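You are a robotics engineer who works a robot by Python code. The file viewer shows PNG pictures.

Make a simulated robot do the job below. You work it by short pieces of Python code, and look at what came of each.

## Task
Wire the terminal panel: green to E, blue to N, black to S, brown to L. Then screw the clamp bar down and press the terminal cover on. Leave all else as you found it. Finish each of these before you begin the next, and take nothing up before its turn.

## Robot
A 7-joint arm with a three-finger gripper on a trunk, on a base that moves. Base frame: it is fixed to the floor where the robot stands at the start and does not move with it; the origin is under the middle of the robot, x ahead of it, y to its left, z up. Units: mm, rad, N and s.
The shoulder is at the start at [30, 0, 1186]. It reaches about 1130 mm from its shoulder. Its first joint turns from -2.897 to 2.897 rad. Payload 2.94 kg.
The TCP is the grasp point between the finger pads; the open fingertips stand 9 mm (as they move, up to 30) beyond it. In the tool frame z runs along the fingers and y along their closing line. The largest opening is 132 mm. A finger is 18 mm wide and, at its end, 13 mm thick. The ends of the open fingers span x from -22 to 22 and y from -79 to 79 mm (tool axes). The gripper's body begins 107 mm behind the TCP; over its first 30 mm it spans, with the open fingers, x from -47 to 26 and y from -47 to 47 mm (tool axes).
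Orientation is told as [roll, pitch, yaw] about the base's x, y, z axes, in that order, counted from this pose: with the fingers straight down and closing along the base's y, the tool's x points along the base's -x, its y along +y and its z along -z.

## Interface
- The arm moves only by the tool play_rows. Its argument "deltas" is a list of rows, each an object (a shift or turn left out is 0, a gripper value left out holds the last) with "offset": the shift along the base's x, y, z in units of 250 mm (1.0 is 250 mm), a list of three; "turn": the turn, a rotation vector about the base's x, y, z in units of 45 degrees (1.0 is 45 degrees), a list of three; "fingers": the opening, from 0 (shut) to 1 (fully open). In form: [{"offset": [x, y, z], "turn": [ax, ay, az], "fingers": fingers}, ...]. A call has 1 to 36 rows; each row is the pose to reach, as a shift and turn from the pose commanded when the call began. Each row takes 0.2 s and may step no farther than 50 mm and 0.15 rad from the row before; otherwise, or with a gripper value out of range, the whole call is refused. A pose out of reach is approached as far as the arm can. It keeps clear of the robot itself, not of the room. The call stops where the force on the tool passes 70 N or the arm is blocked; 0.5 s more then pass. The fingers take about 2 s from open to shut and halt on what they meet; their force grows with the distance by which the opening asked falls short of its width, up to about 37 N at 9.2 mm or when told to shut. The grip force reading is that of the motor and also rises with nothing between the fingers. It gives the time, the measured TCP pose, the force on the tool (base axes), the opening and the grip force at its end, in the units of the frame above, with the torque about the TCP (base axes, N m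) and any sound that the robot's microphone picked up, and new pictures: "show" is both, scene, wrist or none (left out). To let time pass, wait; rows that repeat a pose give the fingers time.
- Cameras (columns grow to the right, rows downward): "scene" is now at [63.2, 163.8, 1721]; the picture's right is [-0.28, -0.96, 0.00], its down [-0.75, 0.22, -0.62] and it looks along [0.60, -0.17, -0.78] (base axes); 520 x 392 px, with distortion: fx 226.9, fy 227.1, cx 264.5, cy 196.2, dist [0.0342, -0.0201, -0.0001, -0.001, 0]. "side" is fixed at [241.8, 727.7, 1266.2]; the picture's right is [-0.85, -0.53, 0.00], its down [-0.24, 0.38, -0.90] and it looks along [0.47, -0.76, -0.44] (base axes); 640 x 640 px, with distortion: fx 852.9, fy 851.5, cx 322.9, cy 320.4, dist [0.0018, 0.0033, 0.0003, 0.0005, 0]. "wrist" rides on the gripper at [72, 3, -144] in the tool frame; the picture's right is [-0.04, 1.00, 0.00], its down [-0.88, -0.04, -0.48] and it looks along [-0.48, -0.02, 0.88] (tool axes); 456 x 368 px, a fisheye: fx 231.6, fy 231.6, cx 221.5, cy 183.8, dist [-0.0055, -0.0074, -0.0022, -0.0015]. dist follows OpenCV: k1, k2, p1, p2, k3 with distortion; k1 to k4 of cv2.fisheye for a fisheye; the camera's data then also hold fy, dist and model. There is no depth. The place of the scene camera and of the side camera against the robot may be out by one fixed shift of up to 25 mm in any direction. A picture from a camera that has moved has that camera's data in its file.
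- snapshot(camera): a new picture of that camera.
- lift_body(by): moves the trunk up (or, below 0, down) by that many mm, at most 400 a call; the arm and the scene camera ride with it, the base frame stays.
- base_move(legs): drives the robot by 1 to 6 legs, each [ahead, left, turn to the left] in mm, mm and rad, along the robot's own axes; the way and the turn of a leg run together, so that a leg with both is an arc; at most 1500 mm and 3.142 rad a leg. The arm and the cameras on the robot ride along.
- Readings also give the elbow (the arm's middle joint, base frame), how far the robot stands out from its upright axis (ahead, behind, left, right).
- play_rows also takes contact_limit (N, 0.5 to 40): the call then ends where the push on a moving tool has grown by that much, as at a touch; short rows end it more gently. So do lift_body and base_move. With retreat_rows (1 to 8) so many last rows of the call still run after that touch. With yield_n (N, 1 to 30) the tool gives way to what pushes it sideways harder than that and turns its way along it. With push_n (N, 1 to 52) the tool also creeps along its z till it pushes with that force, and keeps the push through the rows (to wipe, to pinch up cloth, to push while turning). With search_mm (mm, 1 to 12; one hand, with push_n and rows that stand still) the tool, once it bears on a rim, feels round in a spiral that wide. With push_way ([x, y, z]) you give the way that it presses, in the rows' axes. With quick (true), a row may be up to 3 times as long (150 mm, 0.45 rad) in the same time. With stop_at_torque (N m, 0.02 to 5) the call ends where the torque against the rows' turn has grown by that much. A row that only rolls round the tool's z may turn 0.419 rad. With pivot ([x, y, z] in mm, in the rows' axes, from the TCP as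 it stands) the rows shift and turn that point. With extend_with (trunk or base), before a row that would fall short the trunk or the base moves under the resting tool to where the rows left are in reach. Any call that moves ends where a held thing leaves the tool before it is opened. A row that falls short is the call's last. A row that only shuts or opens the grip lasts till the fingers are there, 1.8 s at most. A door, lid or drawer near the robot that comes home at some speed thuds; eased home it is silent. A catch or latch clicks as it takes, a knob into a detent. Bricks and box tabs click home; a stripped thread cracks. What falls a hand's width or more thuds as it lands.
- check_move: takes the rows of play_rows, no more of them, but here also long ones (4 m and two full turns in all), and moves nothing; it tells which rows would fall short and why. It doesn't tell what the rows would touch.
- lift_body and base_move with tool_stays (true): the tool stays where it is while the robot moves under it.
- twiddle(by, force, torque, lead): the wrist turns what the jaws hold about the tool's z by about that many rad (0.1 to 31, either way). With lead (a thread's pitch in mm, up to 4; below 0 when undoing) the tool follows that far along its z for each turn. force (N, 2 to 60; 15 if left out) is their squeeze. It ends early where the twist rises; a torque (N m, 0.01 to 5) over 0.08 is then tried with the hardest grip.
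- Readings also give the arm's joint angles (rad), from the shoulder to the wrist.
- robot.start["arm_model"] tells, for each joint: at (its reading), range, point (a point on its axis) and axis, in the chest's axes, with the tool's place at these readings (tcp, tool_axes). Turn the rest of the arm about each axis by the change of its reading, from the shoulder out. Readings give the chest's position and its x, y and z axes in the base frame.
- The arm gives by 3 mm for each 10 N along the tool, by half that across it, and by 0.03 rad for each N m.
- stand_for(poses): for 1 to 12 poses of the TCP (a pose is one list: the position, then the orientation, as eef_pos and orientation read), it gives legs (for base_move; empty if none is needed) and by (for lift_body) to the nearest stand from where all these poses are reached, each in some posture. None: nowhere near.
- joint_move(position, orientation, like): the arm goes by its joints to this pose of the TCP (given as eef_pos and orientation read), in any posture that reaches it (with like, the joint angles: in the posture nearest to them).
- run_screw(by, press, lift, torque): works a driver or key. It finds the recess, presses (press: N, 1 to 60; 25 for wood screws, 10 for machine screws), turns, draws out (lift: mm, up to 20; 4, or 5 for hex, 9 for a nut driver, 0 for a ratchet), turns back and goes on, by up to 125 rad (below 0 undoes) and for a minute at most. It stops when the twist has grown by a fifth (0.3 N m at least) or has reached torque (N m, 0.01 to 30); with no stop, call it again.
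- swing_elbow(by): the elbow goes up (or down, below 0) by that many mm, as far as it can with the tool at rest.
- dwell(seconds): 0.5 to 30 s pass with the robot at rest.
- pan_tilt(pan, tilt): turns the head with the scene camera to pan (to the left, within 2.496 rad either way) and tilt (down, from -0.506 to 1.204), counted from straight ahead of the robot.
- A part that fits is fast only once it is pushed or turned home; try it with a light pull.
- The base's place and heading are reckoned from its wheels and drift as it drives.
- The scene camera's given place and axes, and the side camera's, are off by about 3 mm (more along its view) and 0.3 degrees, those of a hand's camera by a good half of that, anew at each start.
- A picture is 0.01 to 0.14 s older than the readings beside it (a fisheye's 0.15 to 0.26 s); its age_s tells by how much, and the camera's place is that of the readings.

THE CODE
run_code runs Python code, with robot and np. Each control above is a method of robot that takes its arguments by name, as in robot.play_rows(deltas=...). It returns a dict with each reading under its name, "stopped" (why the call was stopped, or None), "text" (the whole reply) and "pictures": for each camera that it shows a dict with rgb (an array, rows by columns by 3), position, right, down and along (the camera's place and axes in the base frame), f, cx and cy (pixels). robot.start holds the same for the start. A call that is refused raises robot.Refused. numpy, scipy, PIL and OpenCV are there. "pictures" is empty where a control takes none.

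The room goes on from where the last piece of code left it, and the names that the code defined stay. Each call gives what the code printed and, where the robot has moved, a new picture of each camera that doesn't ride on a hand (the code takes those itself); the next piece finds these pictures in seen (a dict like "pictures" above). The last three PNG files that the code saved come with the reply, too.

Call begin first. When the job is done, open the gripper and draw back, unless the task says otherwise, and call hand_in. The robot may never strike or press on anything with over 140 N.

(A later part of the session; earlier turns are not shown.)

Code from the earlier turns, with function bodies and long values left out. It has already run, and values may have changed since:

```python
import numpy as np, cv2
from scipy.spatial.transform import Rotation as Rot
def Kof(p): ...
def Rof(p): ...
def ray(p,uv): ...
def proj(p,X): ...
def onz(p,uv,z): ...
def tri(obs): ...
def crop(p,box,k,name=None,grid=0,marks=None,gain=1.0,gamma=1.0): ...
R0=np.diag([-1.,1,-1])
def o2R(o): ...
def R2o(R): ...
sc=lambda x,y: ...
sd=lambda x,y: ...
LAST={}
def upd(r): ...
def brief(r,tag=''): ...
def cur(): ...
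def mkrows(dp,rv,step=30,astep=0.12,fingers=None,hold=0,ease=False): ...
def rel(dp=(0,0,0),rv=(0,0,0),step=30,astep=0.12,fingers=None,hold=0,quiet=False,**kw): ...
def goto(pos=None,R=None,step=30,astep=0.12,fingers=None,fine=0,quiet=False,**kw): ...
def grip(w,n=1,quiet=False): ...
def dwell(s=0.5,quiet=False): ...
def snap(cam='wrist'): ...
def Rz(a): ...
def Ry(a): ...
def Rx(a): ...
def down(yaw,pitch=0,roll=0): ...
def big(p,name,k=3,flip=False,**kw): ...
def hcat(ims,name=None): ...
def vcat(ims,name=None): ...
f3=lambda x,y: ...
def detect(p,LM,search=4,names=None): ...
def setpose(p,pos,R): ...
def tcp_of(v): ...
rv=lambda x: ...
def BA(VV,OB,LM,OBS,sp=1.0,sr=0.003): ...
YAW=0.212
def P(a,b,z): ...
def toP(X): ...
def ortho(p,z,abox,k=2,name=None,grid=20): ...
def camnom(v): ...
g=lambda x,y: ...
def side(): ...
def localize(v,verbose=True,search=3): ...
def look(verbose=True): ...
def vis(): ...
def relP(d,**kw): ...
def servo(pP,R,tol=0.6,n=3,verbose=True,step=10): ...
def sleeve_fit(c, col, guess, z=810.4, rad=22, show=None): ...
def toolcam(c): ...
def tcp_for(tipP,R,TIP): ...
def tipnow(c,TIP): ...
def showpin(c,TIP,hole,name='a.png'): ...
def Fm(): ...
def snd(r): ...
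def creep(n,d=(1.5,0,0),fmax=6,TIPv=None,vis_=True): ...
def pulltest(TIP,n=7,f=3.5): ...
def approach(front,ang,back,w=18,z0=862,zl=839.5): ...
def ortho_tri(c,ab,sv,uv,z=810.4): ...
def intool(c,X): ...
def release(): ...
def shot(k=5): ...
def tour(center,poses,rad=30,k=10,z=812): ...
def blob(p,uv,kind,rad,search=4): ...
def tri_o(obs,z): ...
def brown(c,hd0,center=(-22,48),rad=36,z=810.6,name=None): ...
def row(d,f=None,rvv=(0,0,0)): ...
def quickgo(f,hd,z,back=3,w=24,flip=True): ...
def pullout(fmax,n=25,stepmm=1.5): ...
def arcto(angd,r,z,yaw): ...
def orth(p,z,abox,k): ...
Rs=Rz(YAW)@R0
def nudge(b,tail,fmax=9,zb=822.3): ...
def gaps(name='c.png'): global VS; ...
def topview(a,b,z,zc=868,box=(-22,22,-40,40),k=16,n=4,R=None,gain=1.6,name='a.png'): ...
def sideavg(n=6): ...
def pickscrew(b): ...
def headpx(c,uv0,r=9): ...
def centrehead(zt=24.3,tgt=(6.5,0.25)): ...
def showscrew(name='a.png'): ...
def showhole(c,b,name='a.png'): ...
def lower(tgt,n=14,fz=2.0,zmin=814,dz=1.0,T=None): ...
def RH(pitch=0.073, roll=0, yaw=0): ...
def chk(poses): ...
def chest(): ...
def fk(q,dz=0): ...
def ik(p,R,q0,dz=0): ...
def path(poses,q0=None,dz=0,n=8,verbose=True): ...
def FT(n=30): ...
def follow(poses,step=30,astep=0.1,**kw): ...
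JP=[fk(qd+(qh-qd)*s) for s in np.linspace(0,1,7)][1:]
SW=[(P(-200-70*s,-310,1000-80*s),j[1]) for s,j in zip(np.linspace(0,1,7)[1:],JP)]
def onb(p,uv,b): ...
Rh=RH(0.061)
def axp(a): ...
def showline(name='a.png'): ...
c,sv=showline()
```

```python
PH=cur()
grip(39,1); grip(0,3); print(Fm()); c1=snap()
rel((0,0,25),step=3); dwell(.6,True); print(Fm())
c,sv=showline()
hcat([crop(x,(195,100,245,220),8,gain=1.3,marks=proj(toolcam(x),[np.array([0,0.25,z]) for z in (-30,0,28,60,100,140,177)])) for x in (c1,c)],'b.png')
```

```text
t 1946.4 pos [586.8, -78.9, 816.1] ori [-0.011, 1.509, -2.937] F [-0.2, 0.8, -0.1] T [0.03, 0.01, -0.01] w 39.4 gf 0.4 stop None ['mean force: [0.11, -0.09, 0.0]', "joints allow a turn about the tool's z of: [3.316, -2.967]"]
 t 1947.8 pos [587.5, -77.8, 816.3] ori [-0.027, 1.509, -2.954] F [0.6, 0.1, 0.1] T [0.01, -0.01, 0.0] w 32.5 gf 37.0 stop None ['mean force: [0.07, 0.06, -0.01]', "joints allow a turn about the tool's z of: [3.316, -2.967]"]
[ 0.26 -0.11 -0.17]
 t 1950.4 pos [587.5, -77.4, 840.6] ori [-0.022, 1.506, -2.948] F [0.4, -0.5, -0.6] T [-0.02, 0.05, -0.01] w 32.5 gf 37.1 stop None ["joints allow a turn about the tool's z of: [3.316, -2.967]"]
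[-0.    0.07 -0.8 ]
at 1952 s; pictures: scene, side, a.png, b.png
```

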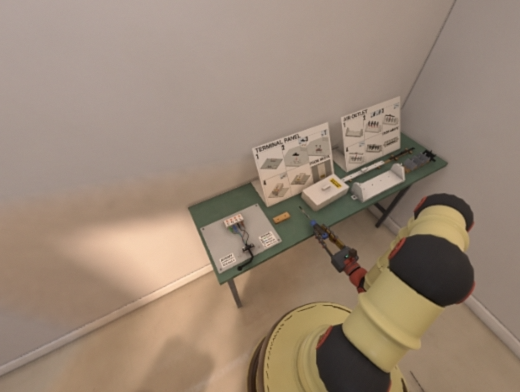

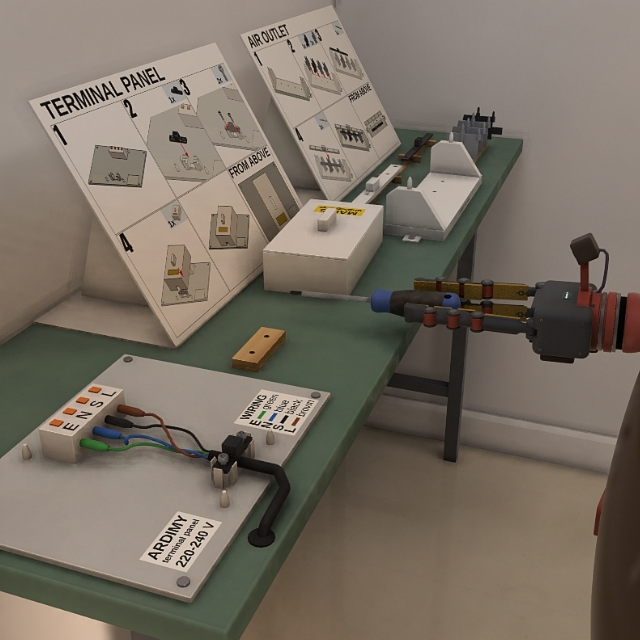

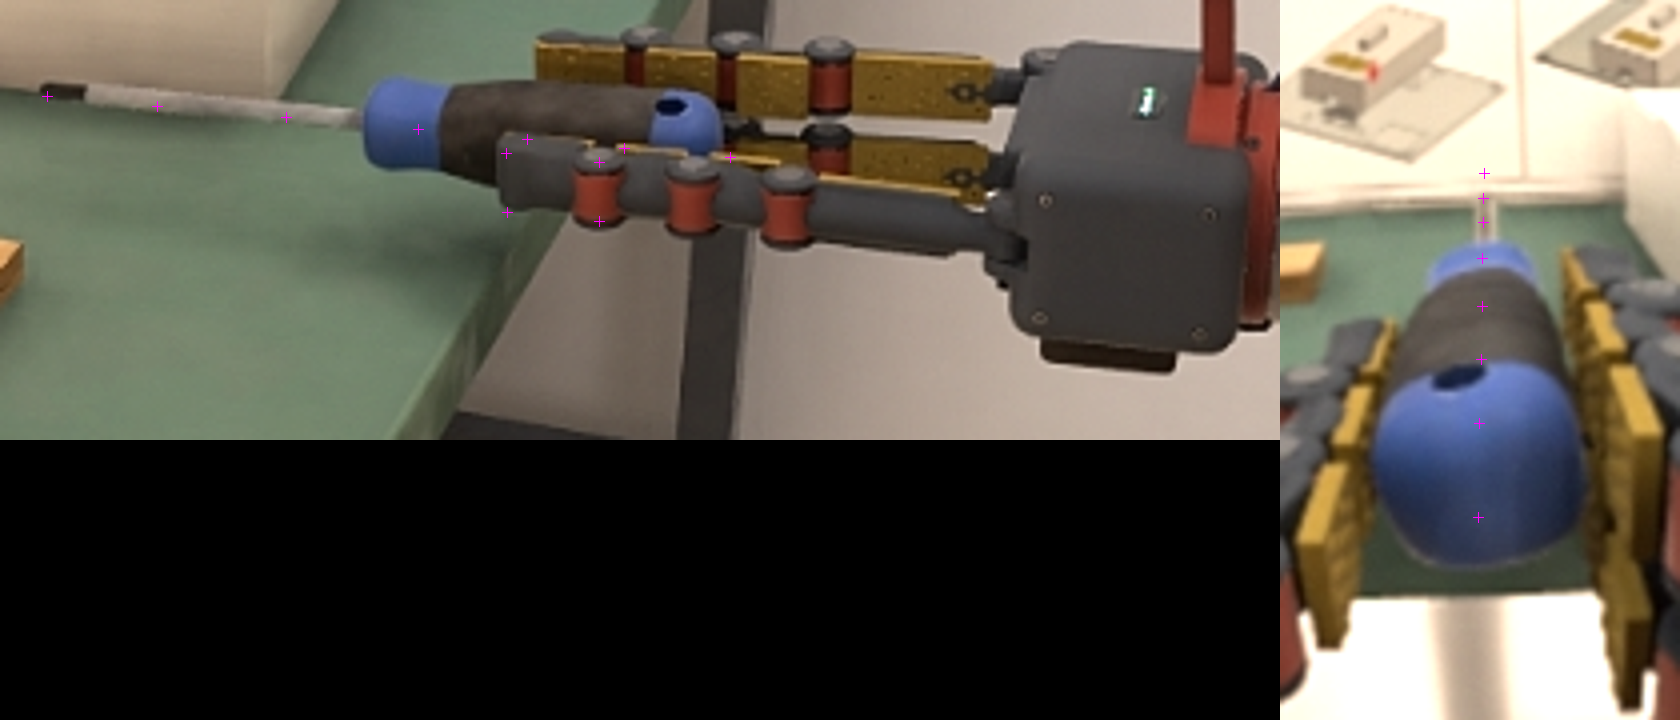

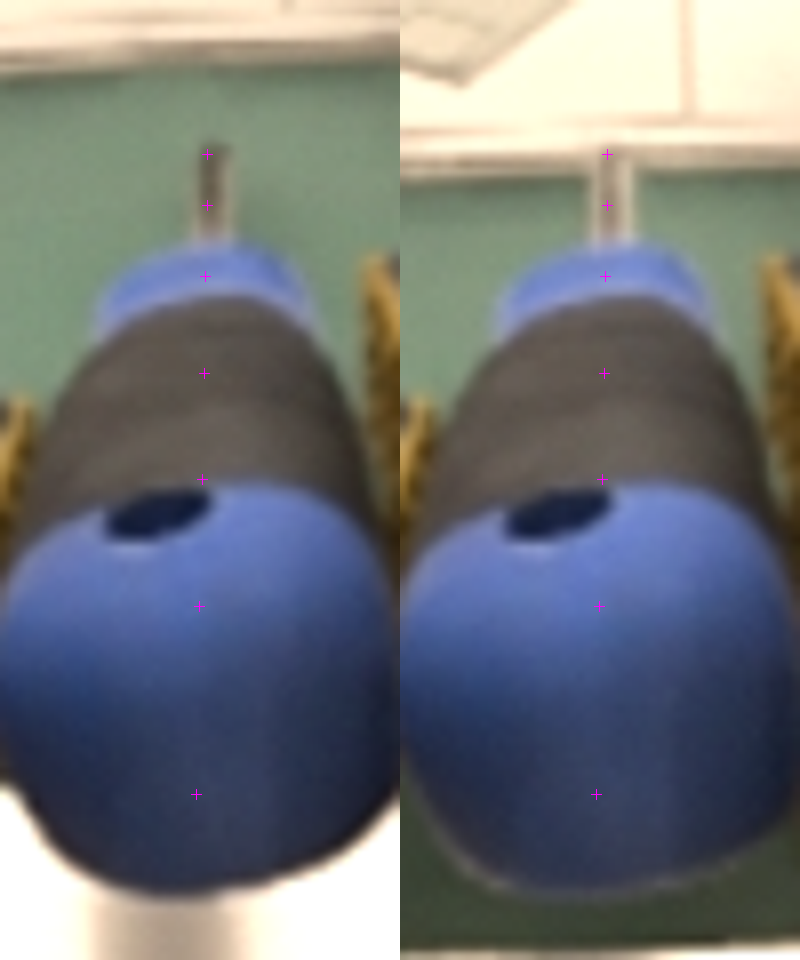

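```python
goto(P(-260,-310,1060),Rh,quiet=True,step=20)
SWB=[(P(-260+60*s,-310,1060),j[1]) for s,j in zip(np.linspace(0,1,7)[1:-1],JP[::-1][1:])]+[(P(-200,-310,1060),Rz(YAW-0.7)@R0)]
path(SWB,n=3); r=chk(SWB)
if 'every row' in r['text']:
    follow(SWB,astep=0.08)
    goto(P(-83,60,1045),Rs,quiet=True,step=25); dwell(.6,True); print(LAST['text'])
    c=look(); big(c,'a.png',2)
```

```text
[1.19 0.31 0.65 1.94 1.3  1.42 0.12] err 0.0 J4,J6 at [-515. -276. 1506.] [-492. -412. 1114.]
[1.07 0.34 0.55 1.79 0.98 1.4  0.19] err 0.0 J4,J6 at [-482. -269. 1517.] [-419. -479. 1165.]
[0.92 0.34 0.48 1.69 0.71 1.36 0.19] err 0.0 J4,J6 at [-448. -246. 1532.] [-331. -497. 1223.]
[0.76 0.28 0.45 1.67 0.46 1.25 0.13] err 0.0 J4,J6 at [-426. -206. 1552.] [-253. -464. 1277.]
[0.62 0.17 0.46 1.72 0.23 1.05 0.05] err 0.0 J4,J6 at [-424. -155. 1576.] [-206. -393. 1315.]
[ 0.49  0.03  0.5   1.84 -0.    0.77 -0.  ] err 0.0 J4,J6 at [-443. -105. 1595.] [-200. -310. 1328.]
every row is in reach
[-199.68 -309.56 1059.9 ] [0.49, 0.007, 0.51, 1.848, -0.002, 0.773, -0.003] None
time_s: 1969.3
eef_pos: [612.3, 305.3, 1047.4]
orientation: [-0.003, -0.004, 0.209]
force: [0.0, 0.1, -0.7]
mean force: [0.29, 0.12, -0.86]
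torque: [-0.02, 0.02, 0.0]
grip_width: 32.5
gripper_force: 36.6
joint angles: [-0.349, 0.031, 0.524, 1.831, -0.002, 0.749, 0.134]
elbow: [309.5, 198.6, 1587.6]
trunk travel left (down, up): [-262.0, 278.0]
robot x, y, heading: [127.6, 146.3, -0.007]
stands out: [543.0, 295.0, 278.0, 270.0]
chest position: [134.7, 147.0, 1196.9]
chest axes: [[1.0, -0.0051, -0.0037], [0.0051, 1.0, -0.0021], [0.0037, 0.002, 1.0]]
head pan, tilt: [-0.279, 0.895]
loc n 7 tcp(panel) [ -82.13   60.19 1047.21] ori [-1.8 -2.6 -0.6] corr [-0.38 -0.1  -0.21 -0.47  0.6   0.41] vs read [ 0.17  0.69 -0.19]
at 1969 s; pictures: scene, side, a.png
```

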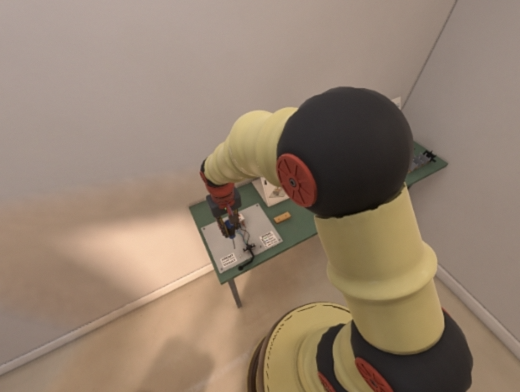

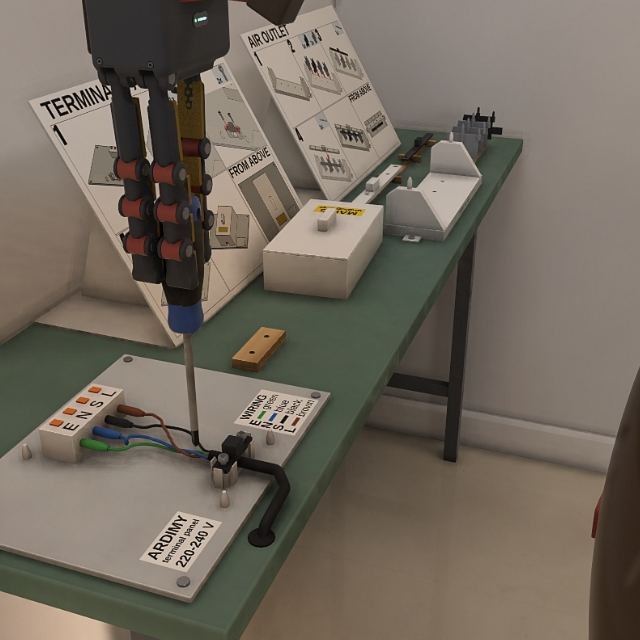

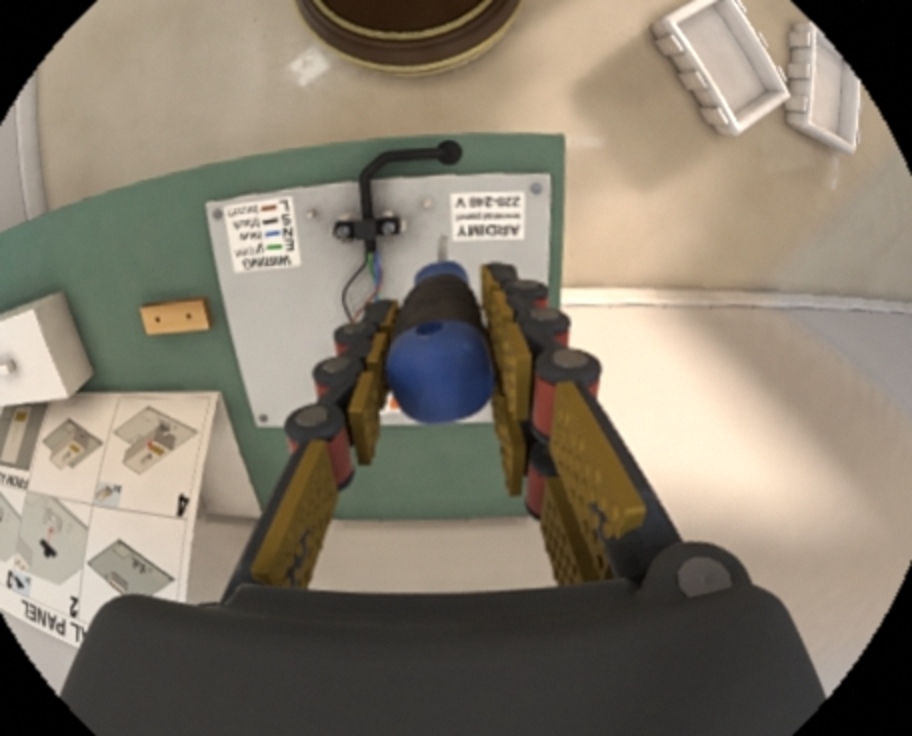

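```python
def tipviews(yaws=(0,1.5,-1.5),at=(-30,70,1025),name='a.png'):
    obs=[];ims=[]
    for y in yaws:
        goto(P(*at),Rz(YAW+y)@R0,quiet=True,astep=0.14); dwell(.8,True)
        c=look(False); sv=sideavg(4); p,Rc=c['T']
        st=setpose(sv,Rc.T@(sv['position']-p),Rc.T@Rof(sv)); obs.append(st)
        mk=proj(st,[np.array([0,0,z]) for z in (90,130,165,177)]); u=mk[-1]; print(len(c['obs']),mk.round(1).tolist())
        ims.append(crop(sv,(u[0]-22,u[1]-105,u[0]+12,u[1]+10),10,gain=1.4,grid=5,marks=mk))
    hcat(ims,name); return obs
tv=tipviews()
```

```text
6 [[120.3, 371.9], [125.9, 416.3], [130.6, 453.2], [132.1, 465.5]]
9 [[124.0, 367.8], [129.4, 412.3], [133.9, 449.4], [135.4, 461.8]]
4 [[123.0, 365.7], [128.8, 410.4], [133.6, 447.7], [135.2, 460.1]]
at 1981 s; pictures: scene, side, a.png
```

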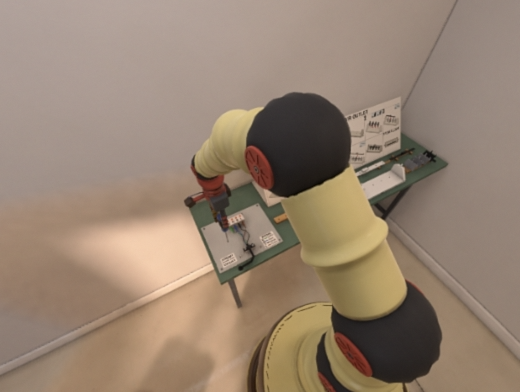

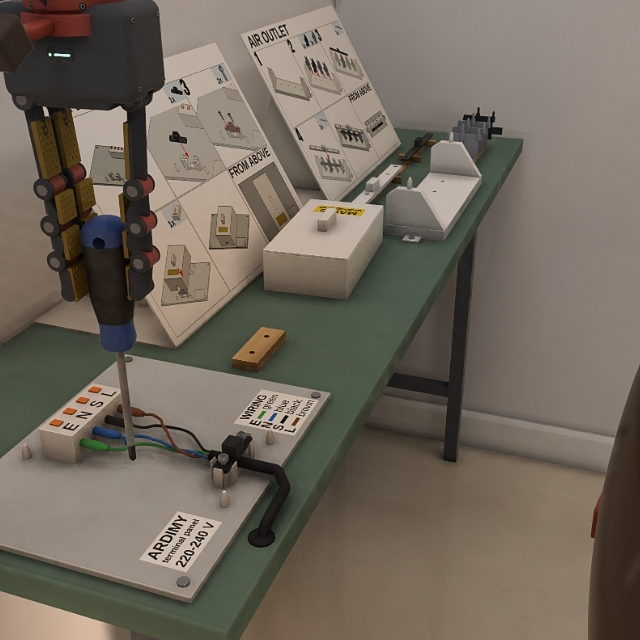

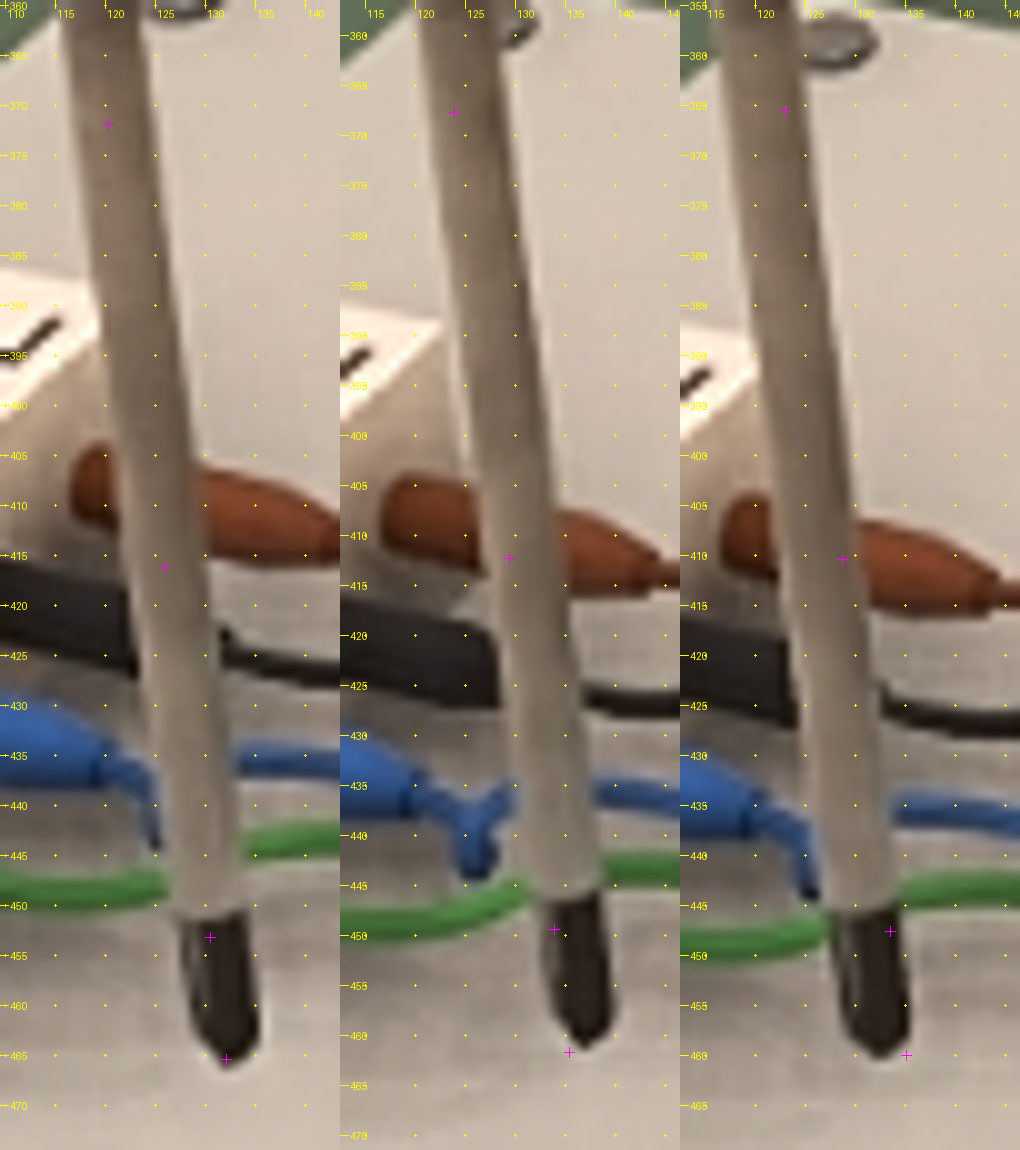

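```python
DT,res=tri(list(zip(tv,[(132.2,466.0),(137.1,461.3),(132.5,460.3)]))); print(DT,res)
Rd=Rs
goto(P(-50,40,1030),Rd,quiet=True,astep=0.14)
t=tcp_for((-83.2,18.0,838),Rd,DT); print(t)
goto(P(t[0],t[1],t[2]+10),Rd,quiet=True)
c=servo(t,Rd,tol=0.5,n=4,step=4)
def showtip(b,z=832,name='a.png'):
    c=look(False); sv=sideavg(3); p,R=c['T']; pts=[p+R@DT,P(-83.2,b,z)]
    u=proj(sv,pts[1]); w=proj(c,pts[1]); print('tip',tipnow(c,DT),len(c['obs']))
    hcat([crop(sv,(u[0]-20,u[1]-28,u[0]+20,u[1]+17),18,gain=1.6,gamma=0.8,marks=proj(sv,pts)),crop(c,(w[0]-14,w[1]-12,w[0]+14,w[1]+20),25,gain=1.3,gamma=0.8,marks=proj(c,pts))],name)
showtip(18)
```

```text
[  0.93   1.37 176.6 ] [array([0. , 0.3]), array([ 0.4, -0.2]), array([ 0.5, -0.3])]
[ -82.27   16.63 1014.6 ]
servo n 8 at [ -81.76   17.71 1016.1 ] err [0.51 1.08 1.5 ] rot err [-5.1 -4.4 -2.8] iters 4
tip [-83.24  20.17 839.41] 8
at 1990 s; pictures: scene, side, a.png
```

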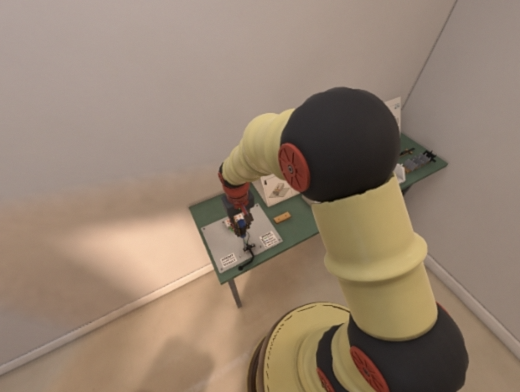

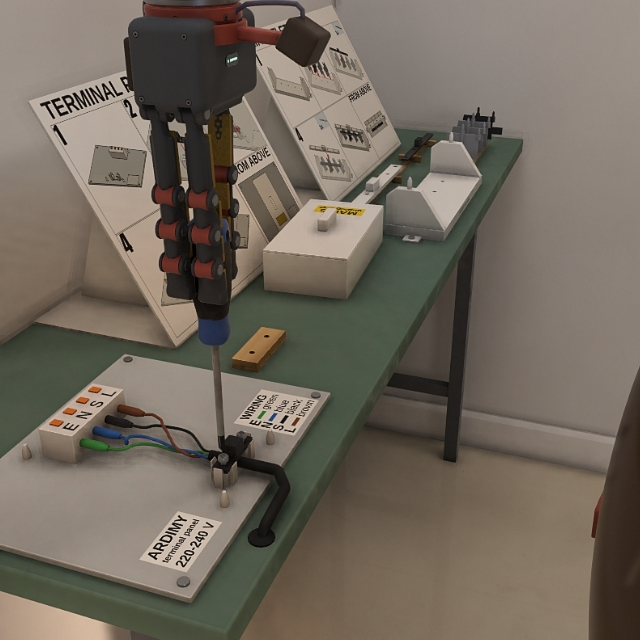

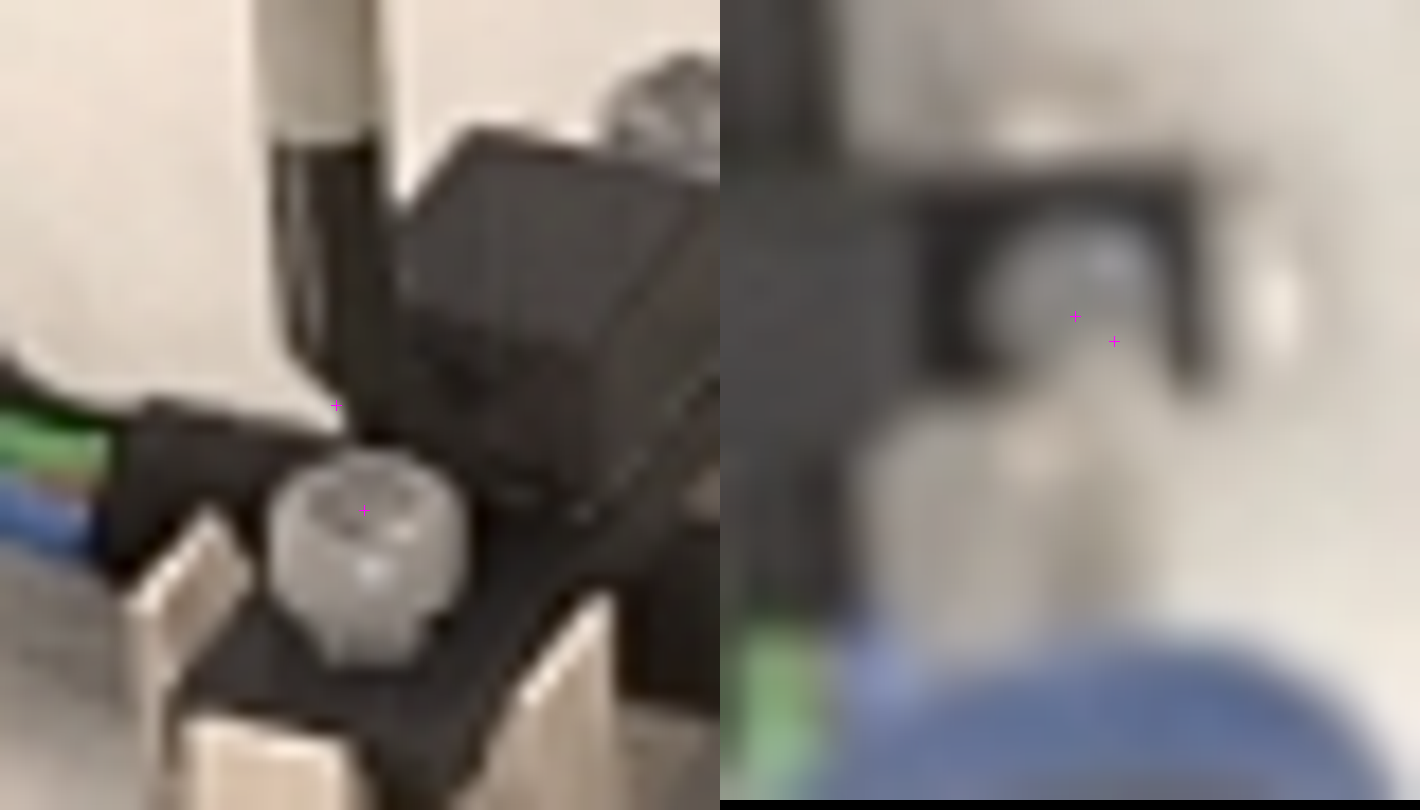

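```python
def tipservo(tgt,tol=0.7,n=10,g=0.6):
    for i in range(n+1):
        c=look(False); tp=tipnow(c,DT); e=np.array(tgt)-tp
        if (np.abs(e[:2]).max()<tol and abs(e[2])<1.5) or i==n: break
        relP(e*g,quiet=True,step=4); dwell(.6,True)
    print('tip',tp,'iters',i,'tilt',(c['T'][1][:,2]@Rz(YAW)*1000).round(1)); return c
tipservo((-83.2,18.0,837.5))
r=robot.run_screw(by=6.3,press=10,lift=4,torque=0.6); upd(r); print(r['text'])
showtip(18)
```

```text
tip [-82.93  18.58 837.57] iters 2 tilt [   -3.8     7.4 -1000. ]
time_s: 2026.4
eef_pos: [618.1, 264.5, 1008.6]
orientation: [-0.001, -0.007, -1.835]
force: [0.4, 1.4, -0.8]
torque: [0.06, -0.04, -0.02]
grip_width: 32.5
gripper_force: 36.5
joint angles: [-0.265, 0.051, 0.599, 1.817, -0.007, 0.675, 2.1]
elbow: [335.6, 189.4, 1576.6]
trunk travel left (down, up): [-262.0, 278.0]
robot x, y, heading: [127.6, 146.3, -0.007]
stands out: [550.0, 295.0, 277.0, 270.0]
chest position: [134.8, 146.3, 1197.5]
chest axes: [[1.0, -0.0051, -0.0039], [0.0051, 1.0, -0.0018], [0.0039, 0.0018, 1.0]]
head pan, tilt: [-0.279, 0.895]
turned: 6.283
tip [-84.92  17.08 831.02] 6
at 2026 s; pictures: scene, side, a.png
```

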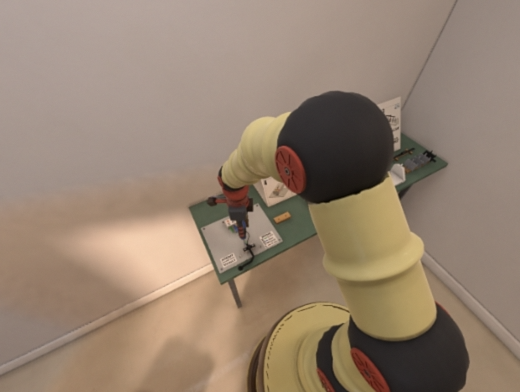

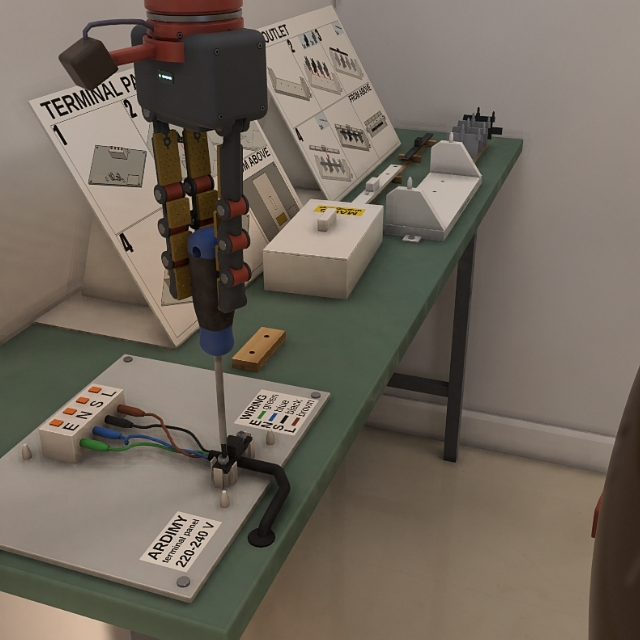

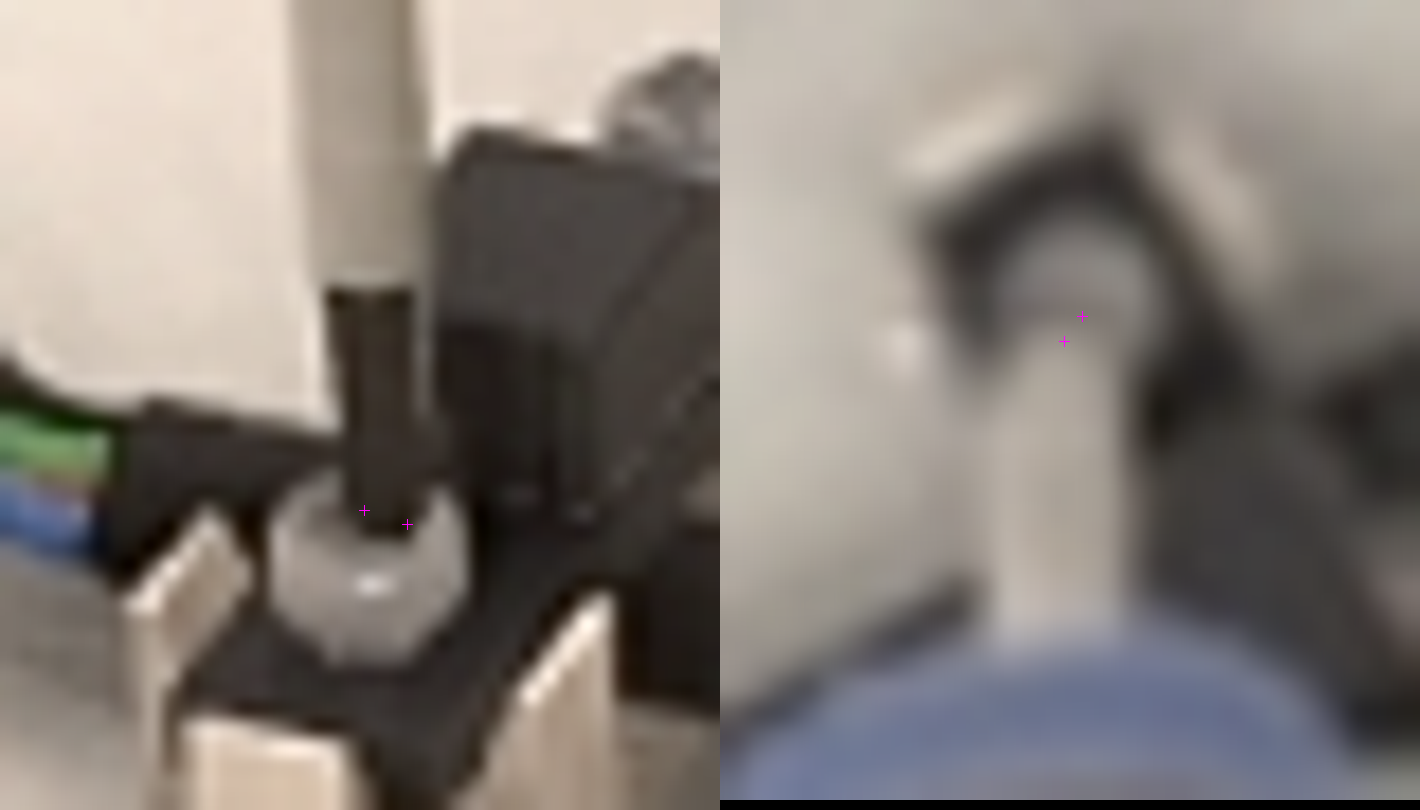

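```python
def runit(b,zh,by=40,torque=0.8):
    rel((0,0,6),step=2,quiet=True)
    p,R=cur(); goto(p+R@DT-Rs@DT+[0,0,1],Rs,quiet=True,astep=0.14); dwell(.5,True)
    tipservo((-83.2,b,zh+5.5))
    r=robot.run_screw(by=by,press=10,lift=4,torque=torque); upd(r)
    print('\n'.join(l for l in r['text'].split('\n') if not l.startswith(('chest','elbow','trunk','robot x','stands','head pan'))))
    showtip(b,zh)
runit(18,831.2)
```

```text
tip [-83.61  17.48 836.34] iters 2 tilt [   -4.     -4.2 -1000. ]
time_s: 2082.1
eef_pos: [618.4, 265.2, 1009.6]
orientation: [-0.005, -0.009, -1.984]
force: [-0.5, 0.1, -0.9]
torque: [0.04, -0.01, 0.01]
grip_width: 32.5
gripper_force: 37.1
joint angles: [-0.264, 0.047, 0.604, 1.81, -0.003, 0.686, 2.244]
turned: 13.055
tip [-84.29  17.45 832.15] 6
at 2082 s; pictures: scene, side, a.png
```

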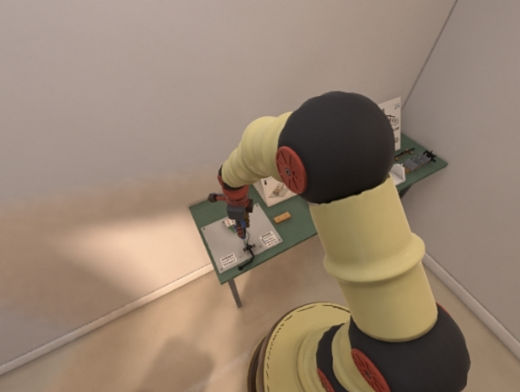

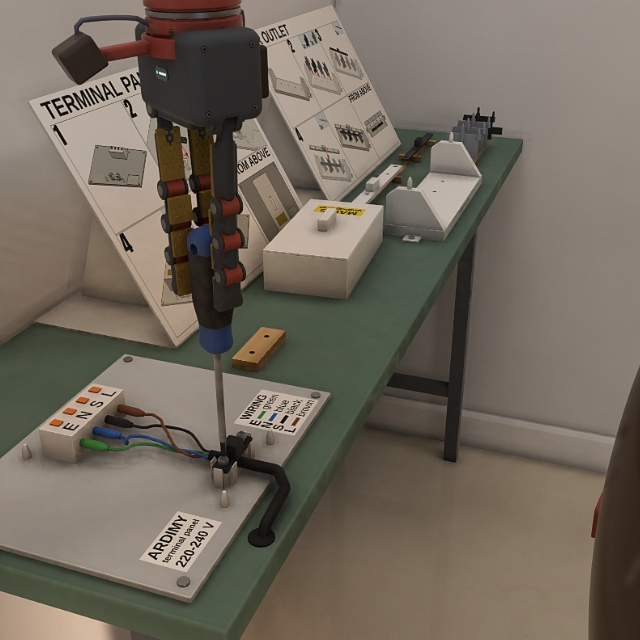

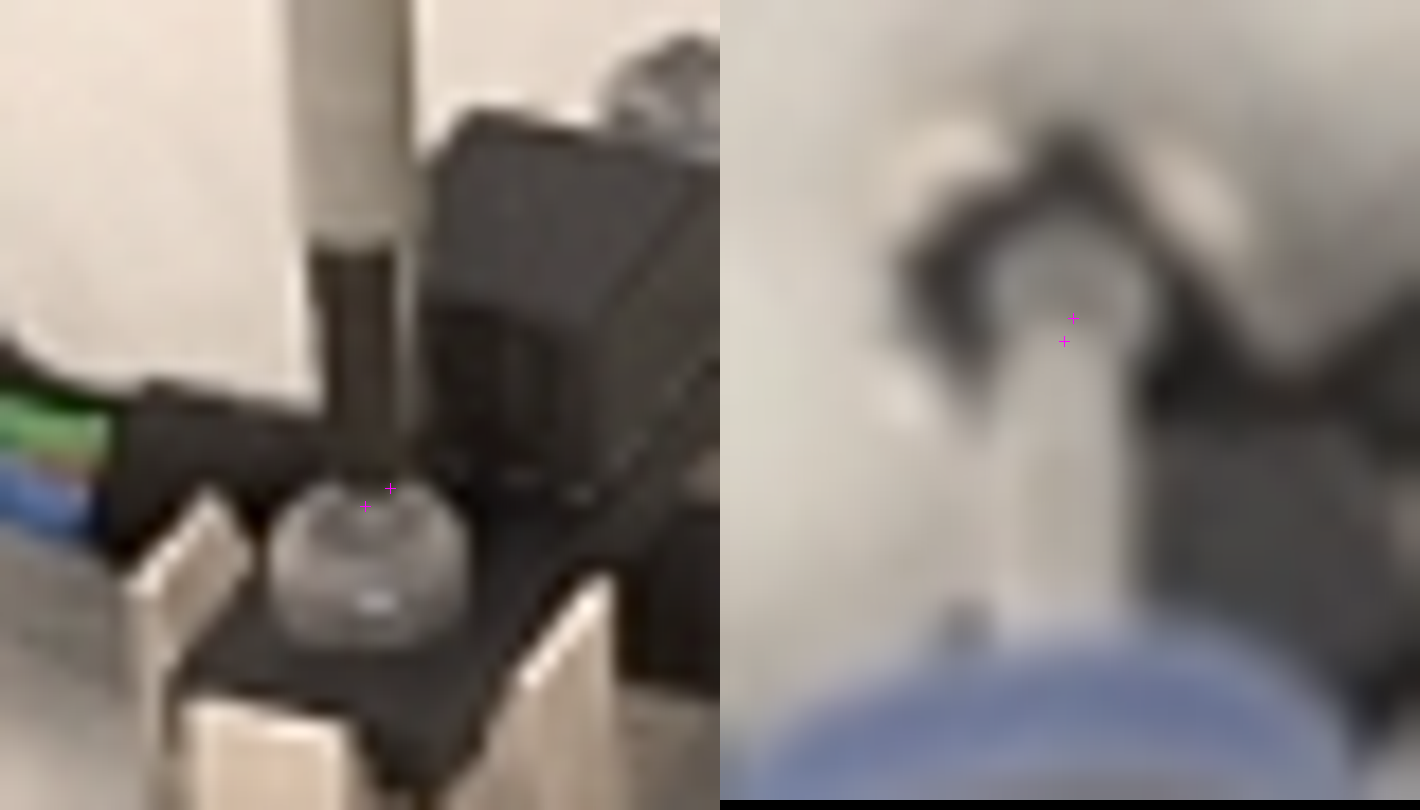

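```python
runit(18,829.5); print(r['stopped'],LAST['stopped'])
```

```text
tip [-83.62  18.21 835.45] iters 2 tilt [   -6.4    -2.7 -1000. ]
time_s: 2135.7
eef_pos: [619.2, 263.3, 1002.5]
orientation: [-0.002, -0.009, -0.566]
force: [-0.7, -0.4, 0.3]
torque: [0.16, 0.01, 0.01]
grip_width: 32.5
gripper_force: 36.6
joint angles: [-0.265, 0.044, 0.618, 1.815, -0.014, 0.658, 0.84]
turned: 9.093
stopped: the twist has grown
tip [-83.26  17.68 825.77] 5
None the twist has grown
at 2136 s; pictures: scene, side, a.png
```

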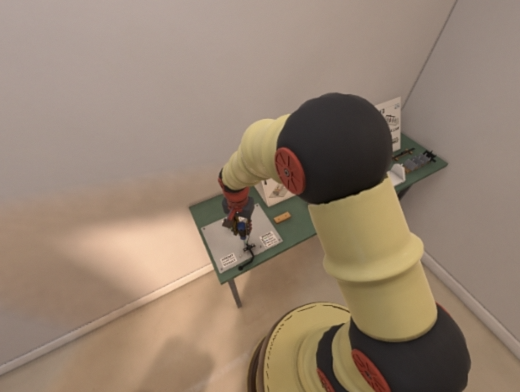

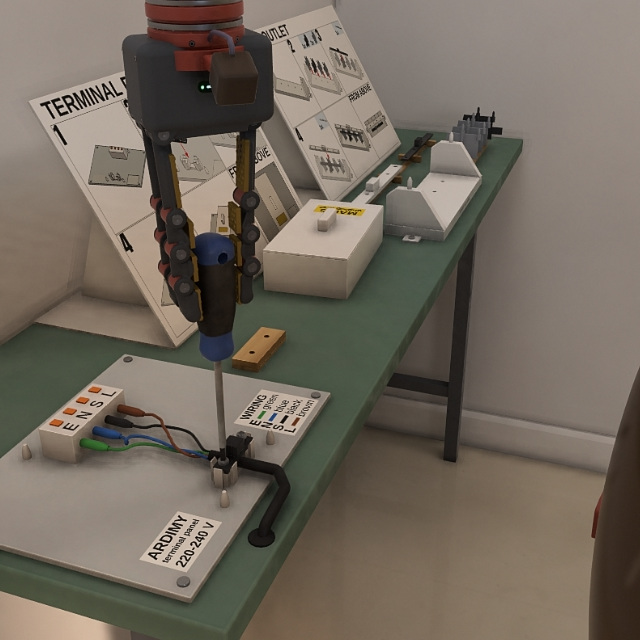

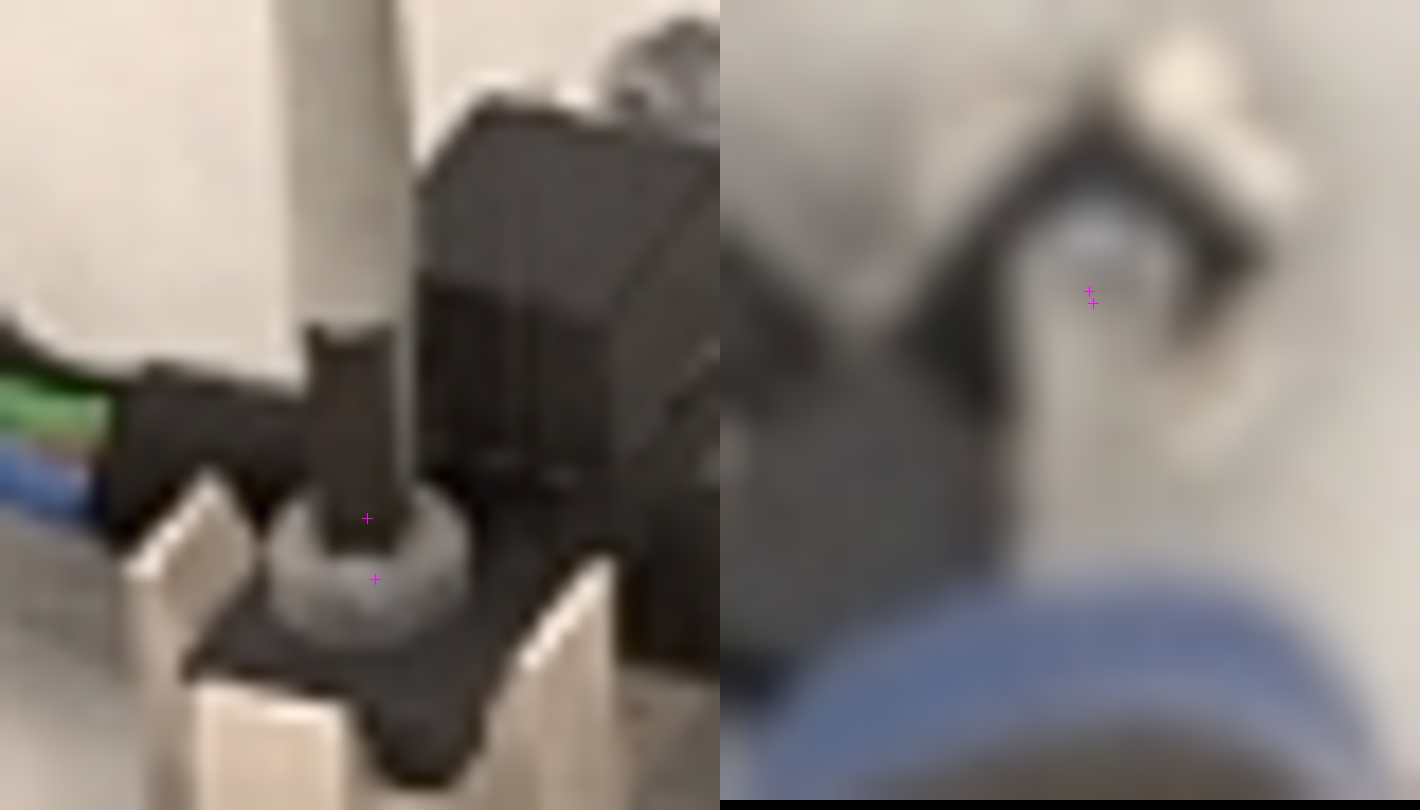

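```python
rel((0,0,8),step=2,quiet=True); print(Fm()); rel((0,0,10),step=4,quiet=True)
goto(P(*tcp_for((-83.2,-18,845),Rs,DT)),Rs,quiet=True,step=10); dwell(.5,True)
tipservo((-83.2,-18,837.5)); showtip(-18,832,'b.png')
r=robot.run_screw(by=40,press=10,lift=4,torque=0.8); upd(r)
print('\n'.join(l for l in r['text'].split('\n') if not l.startswith(('chest','elbow','trunk','robot x','stands','head pan'))))
showtip(-18,830)
```

```text
[-0.27  0.25 -0.91]
tip [-82.61 -18.05 838.41] iters 3 tilt [   -3.     -1.2 -1000. ]
tip [-82.59 -18.07 838.4 ] 7
time_s: 2205.5
eef_pos: [626.8, 227.7, 1009.7]
orientation: [-0.015, -0.007, -1.835]
force: [-0.2, 0.1, -1.1]
torque: [0.02, -0.07, 0.04]
grip_width: 32.5
gripper_force: 37.0
joint angles: [-0.182, 0.047, 0.609, 1.799, 0.002, 0.698, 2.012]
turned: 13.998
tip [-86.25 -18.59 832.51] 6
at 2205 s; pictures: scene, side, b.png, a.png
```

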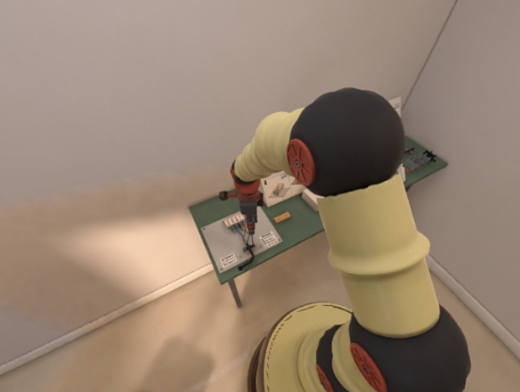

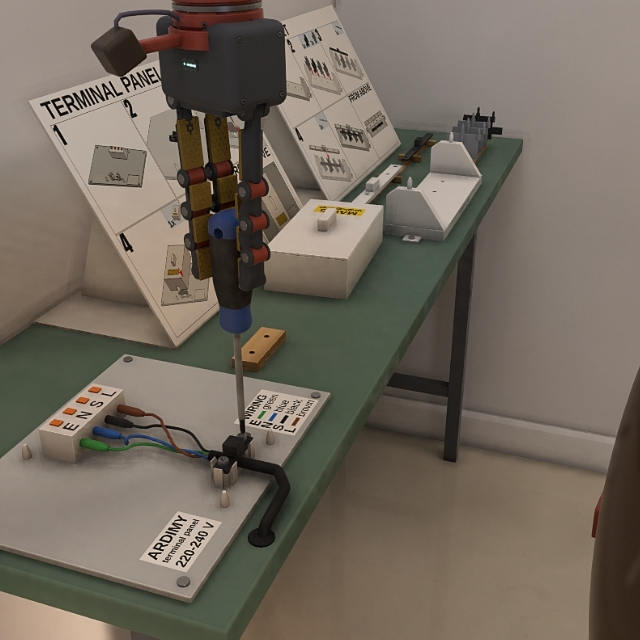

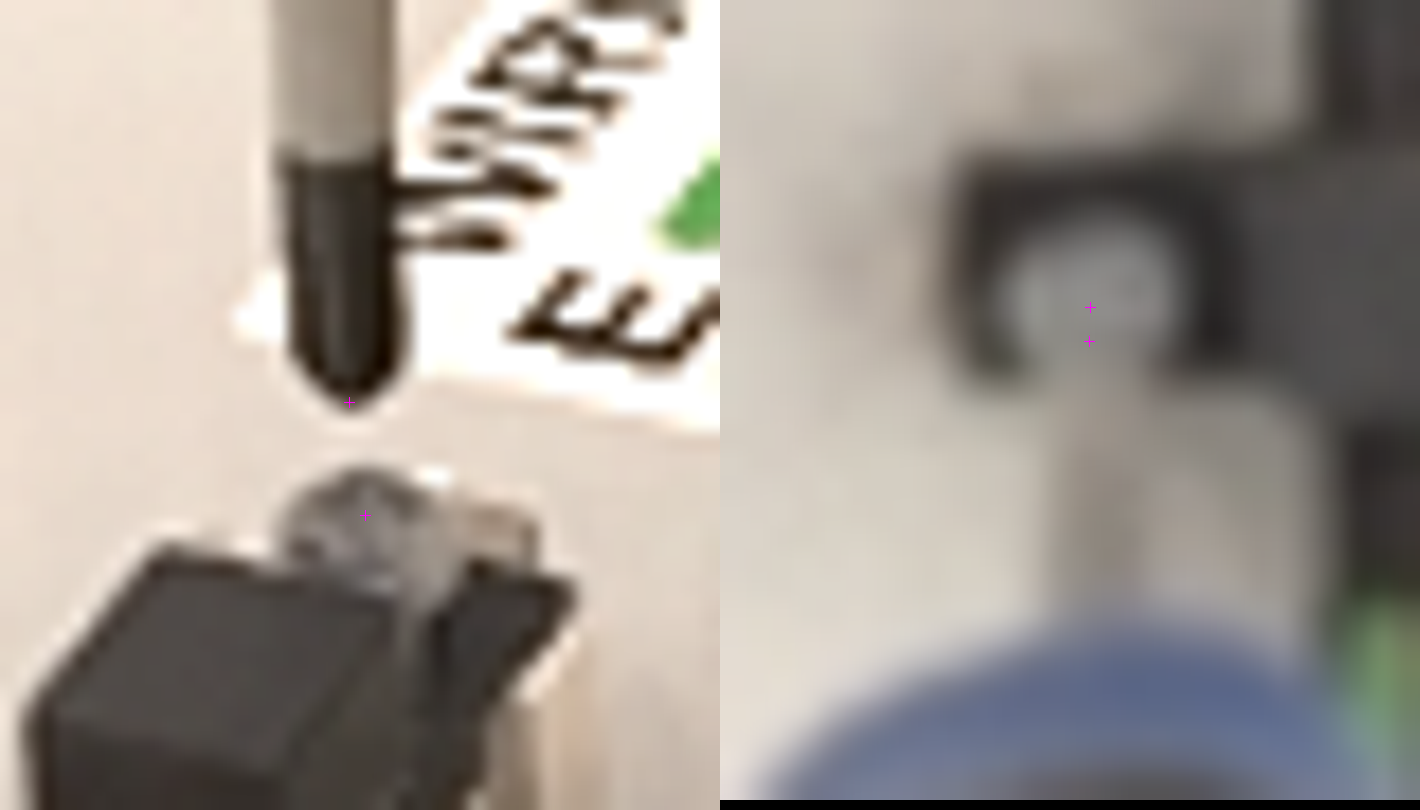

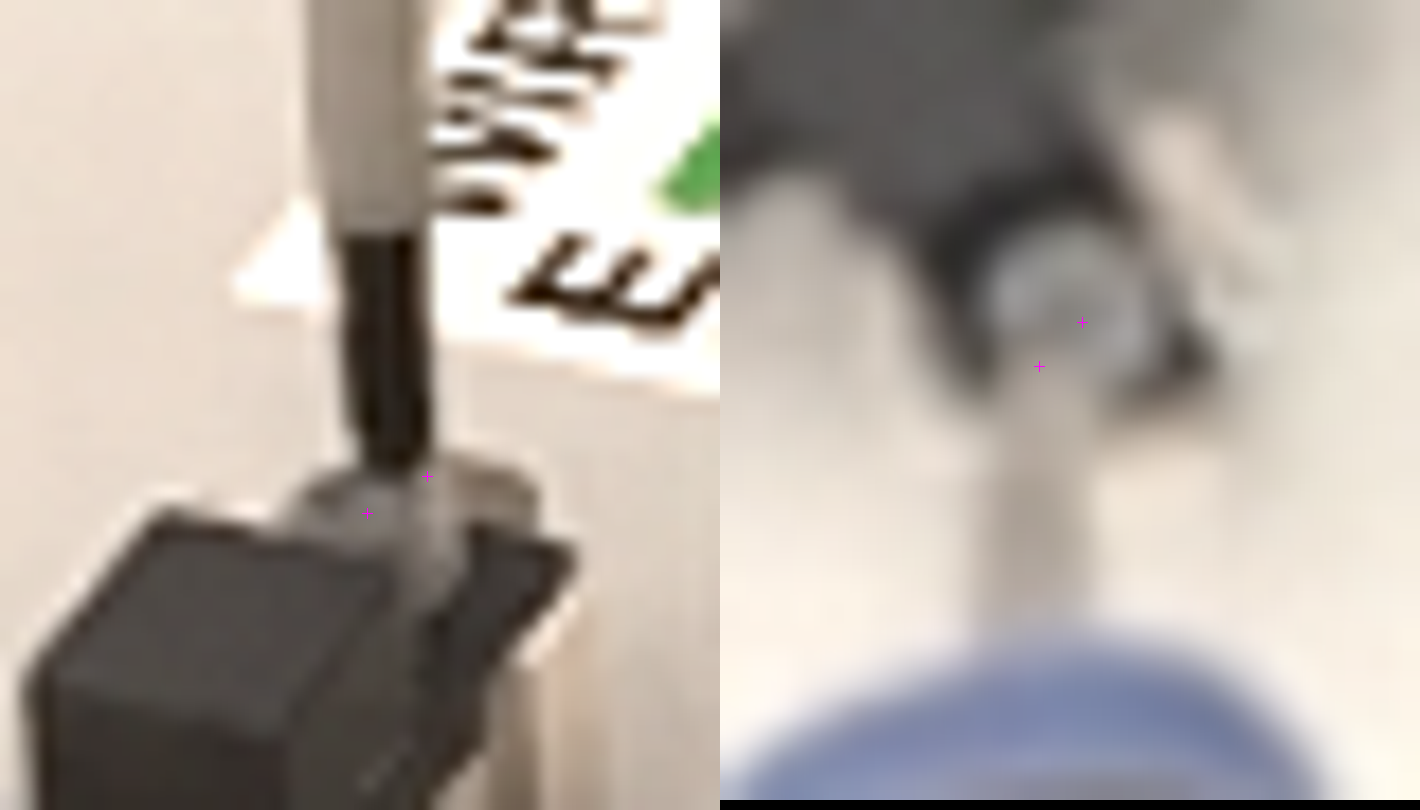

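```python
runit(-18,830.2)
```

```text
tip [-83.76 -17.68 837.06] iters 2 tilt [    2.4     5.3 -1000. ]
time_s: 2271.9
eef_pos: [626.9, 229.4, 1006.7]
orientation: [-0.009, -0.009, -1.914]
force: [0.5, -0.1, -1.7]
torque: [-0.01, -0.01, -0.01]
grip_width: 32.5
gripper_force: 37.2
joint angles: [-0.185, 0.047, 0.616, 1.799, -0.003, 0.688, 2.094]
turned: 14.661
tip [-85.54 -19.   829.49] 6
at 2272 s; pictures: scene, side, a.png
```

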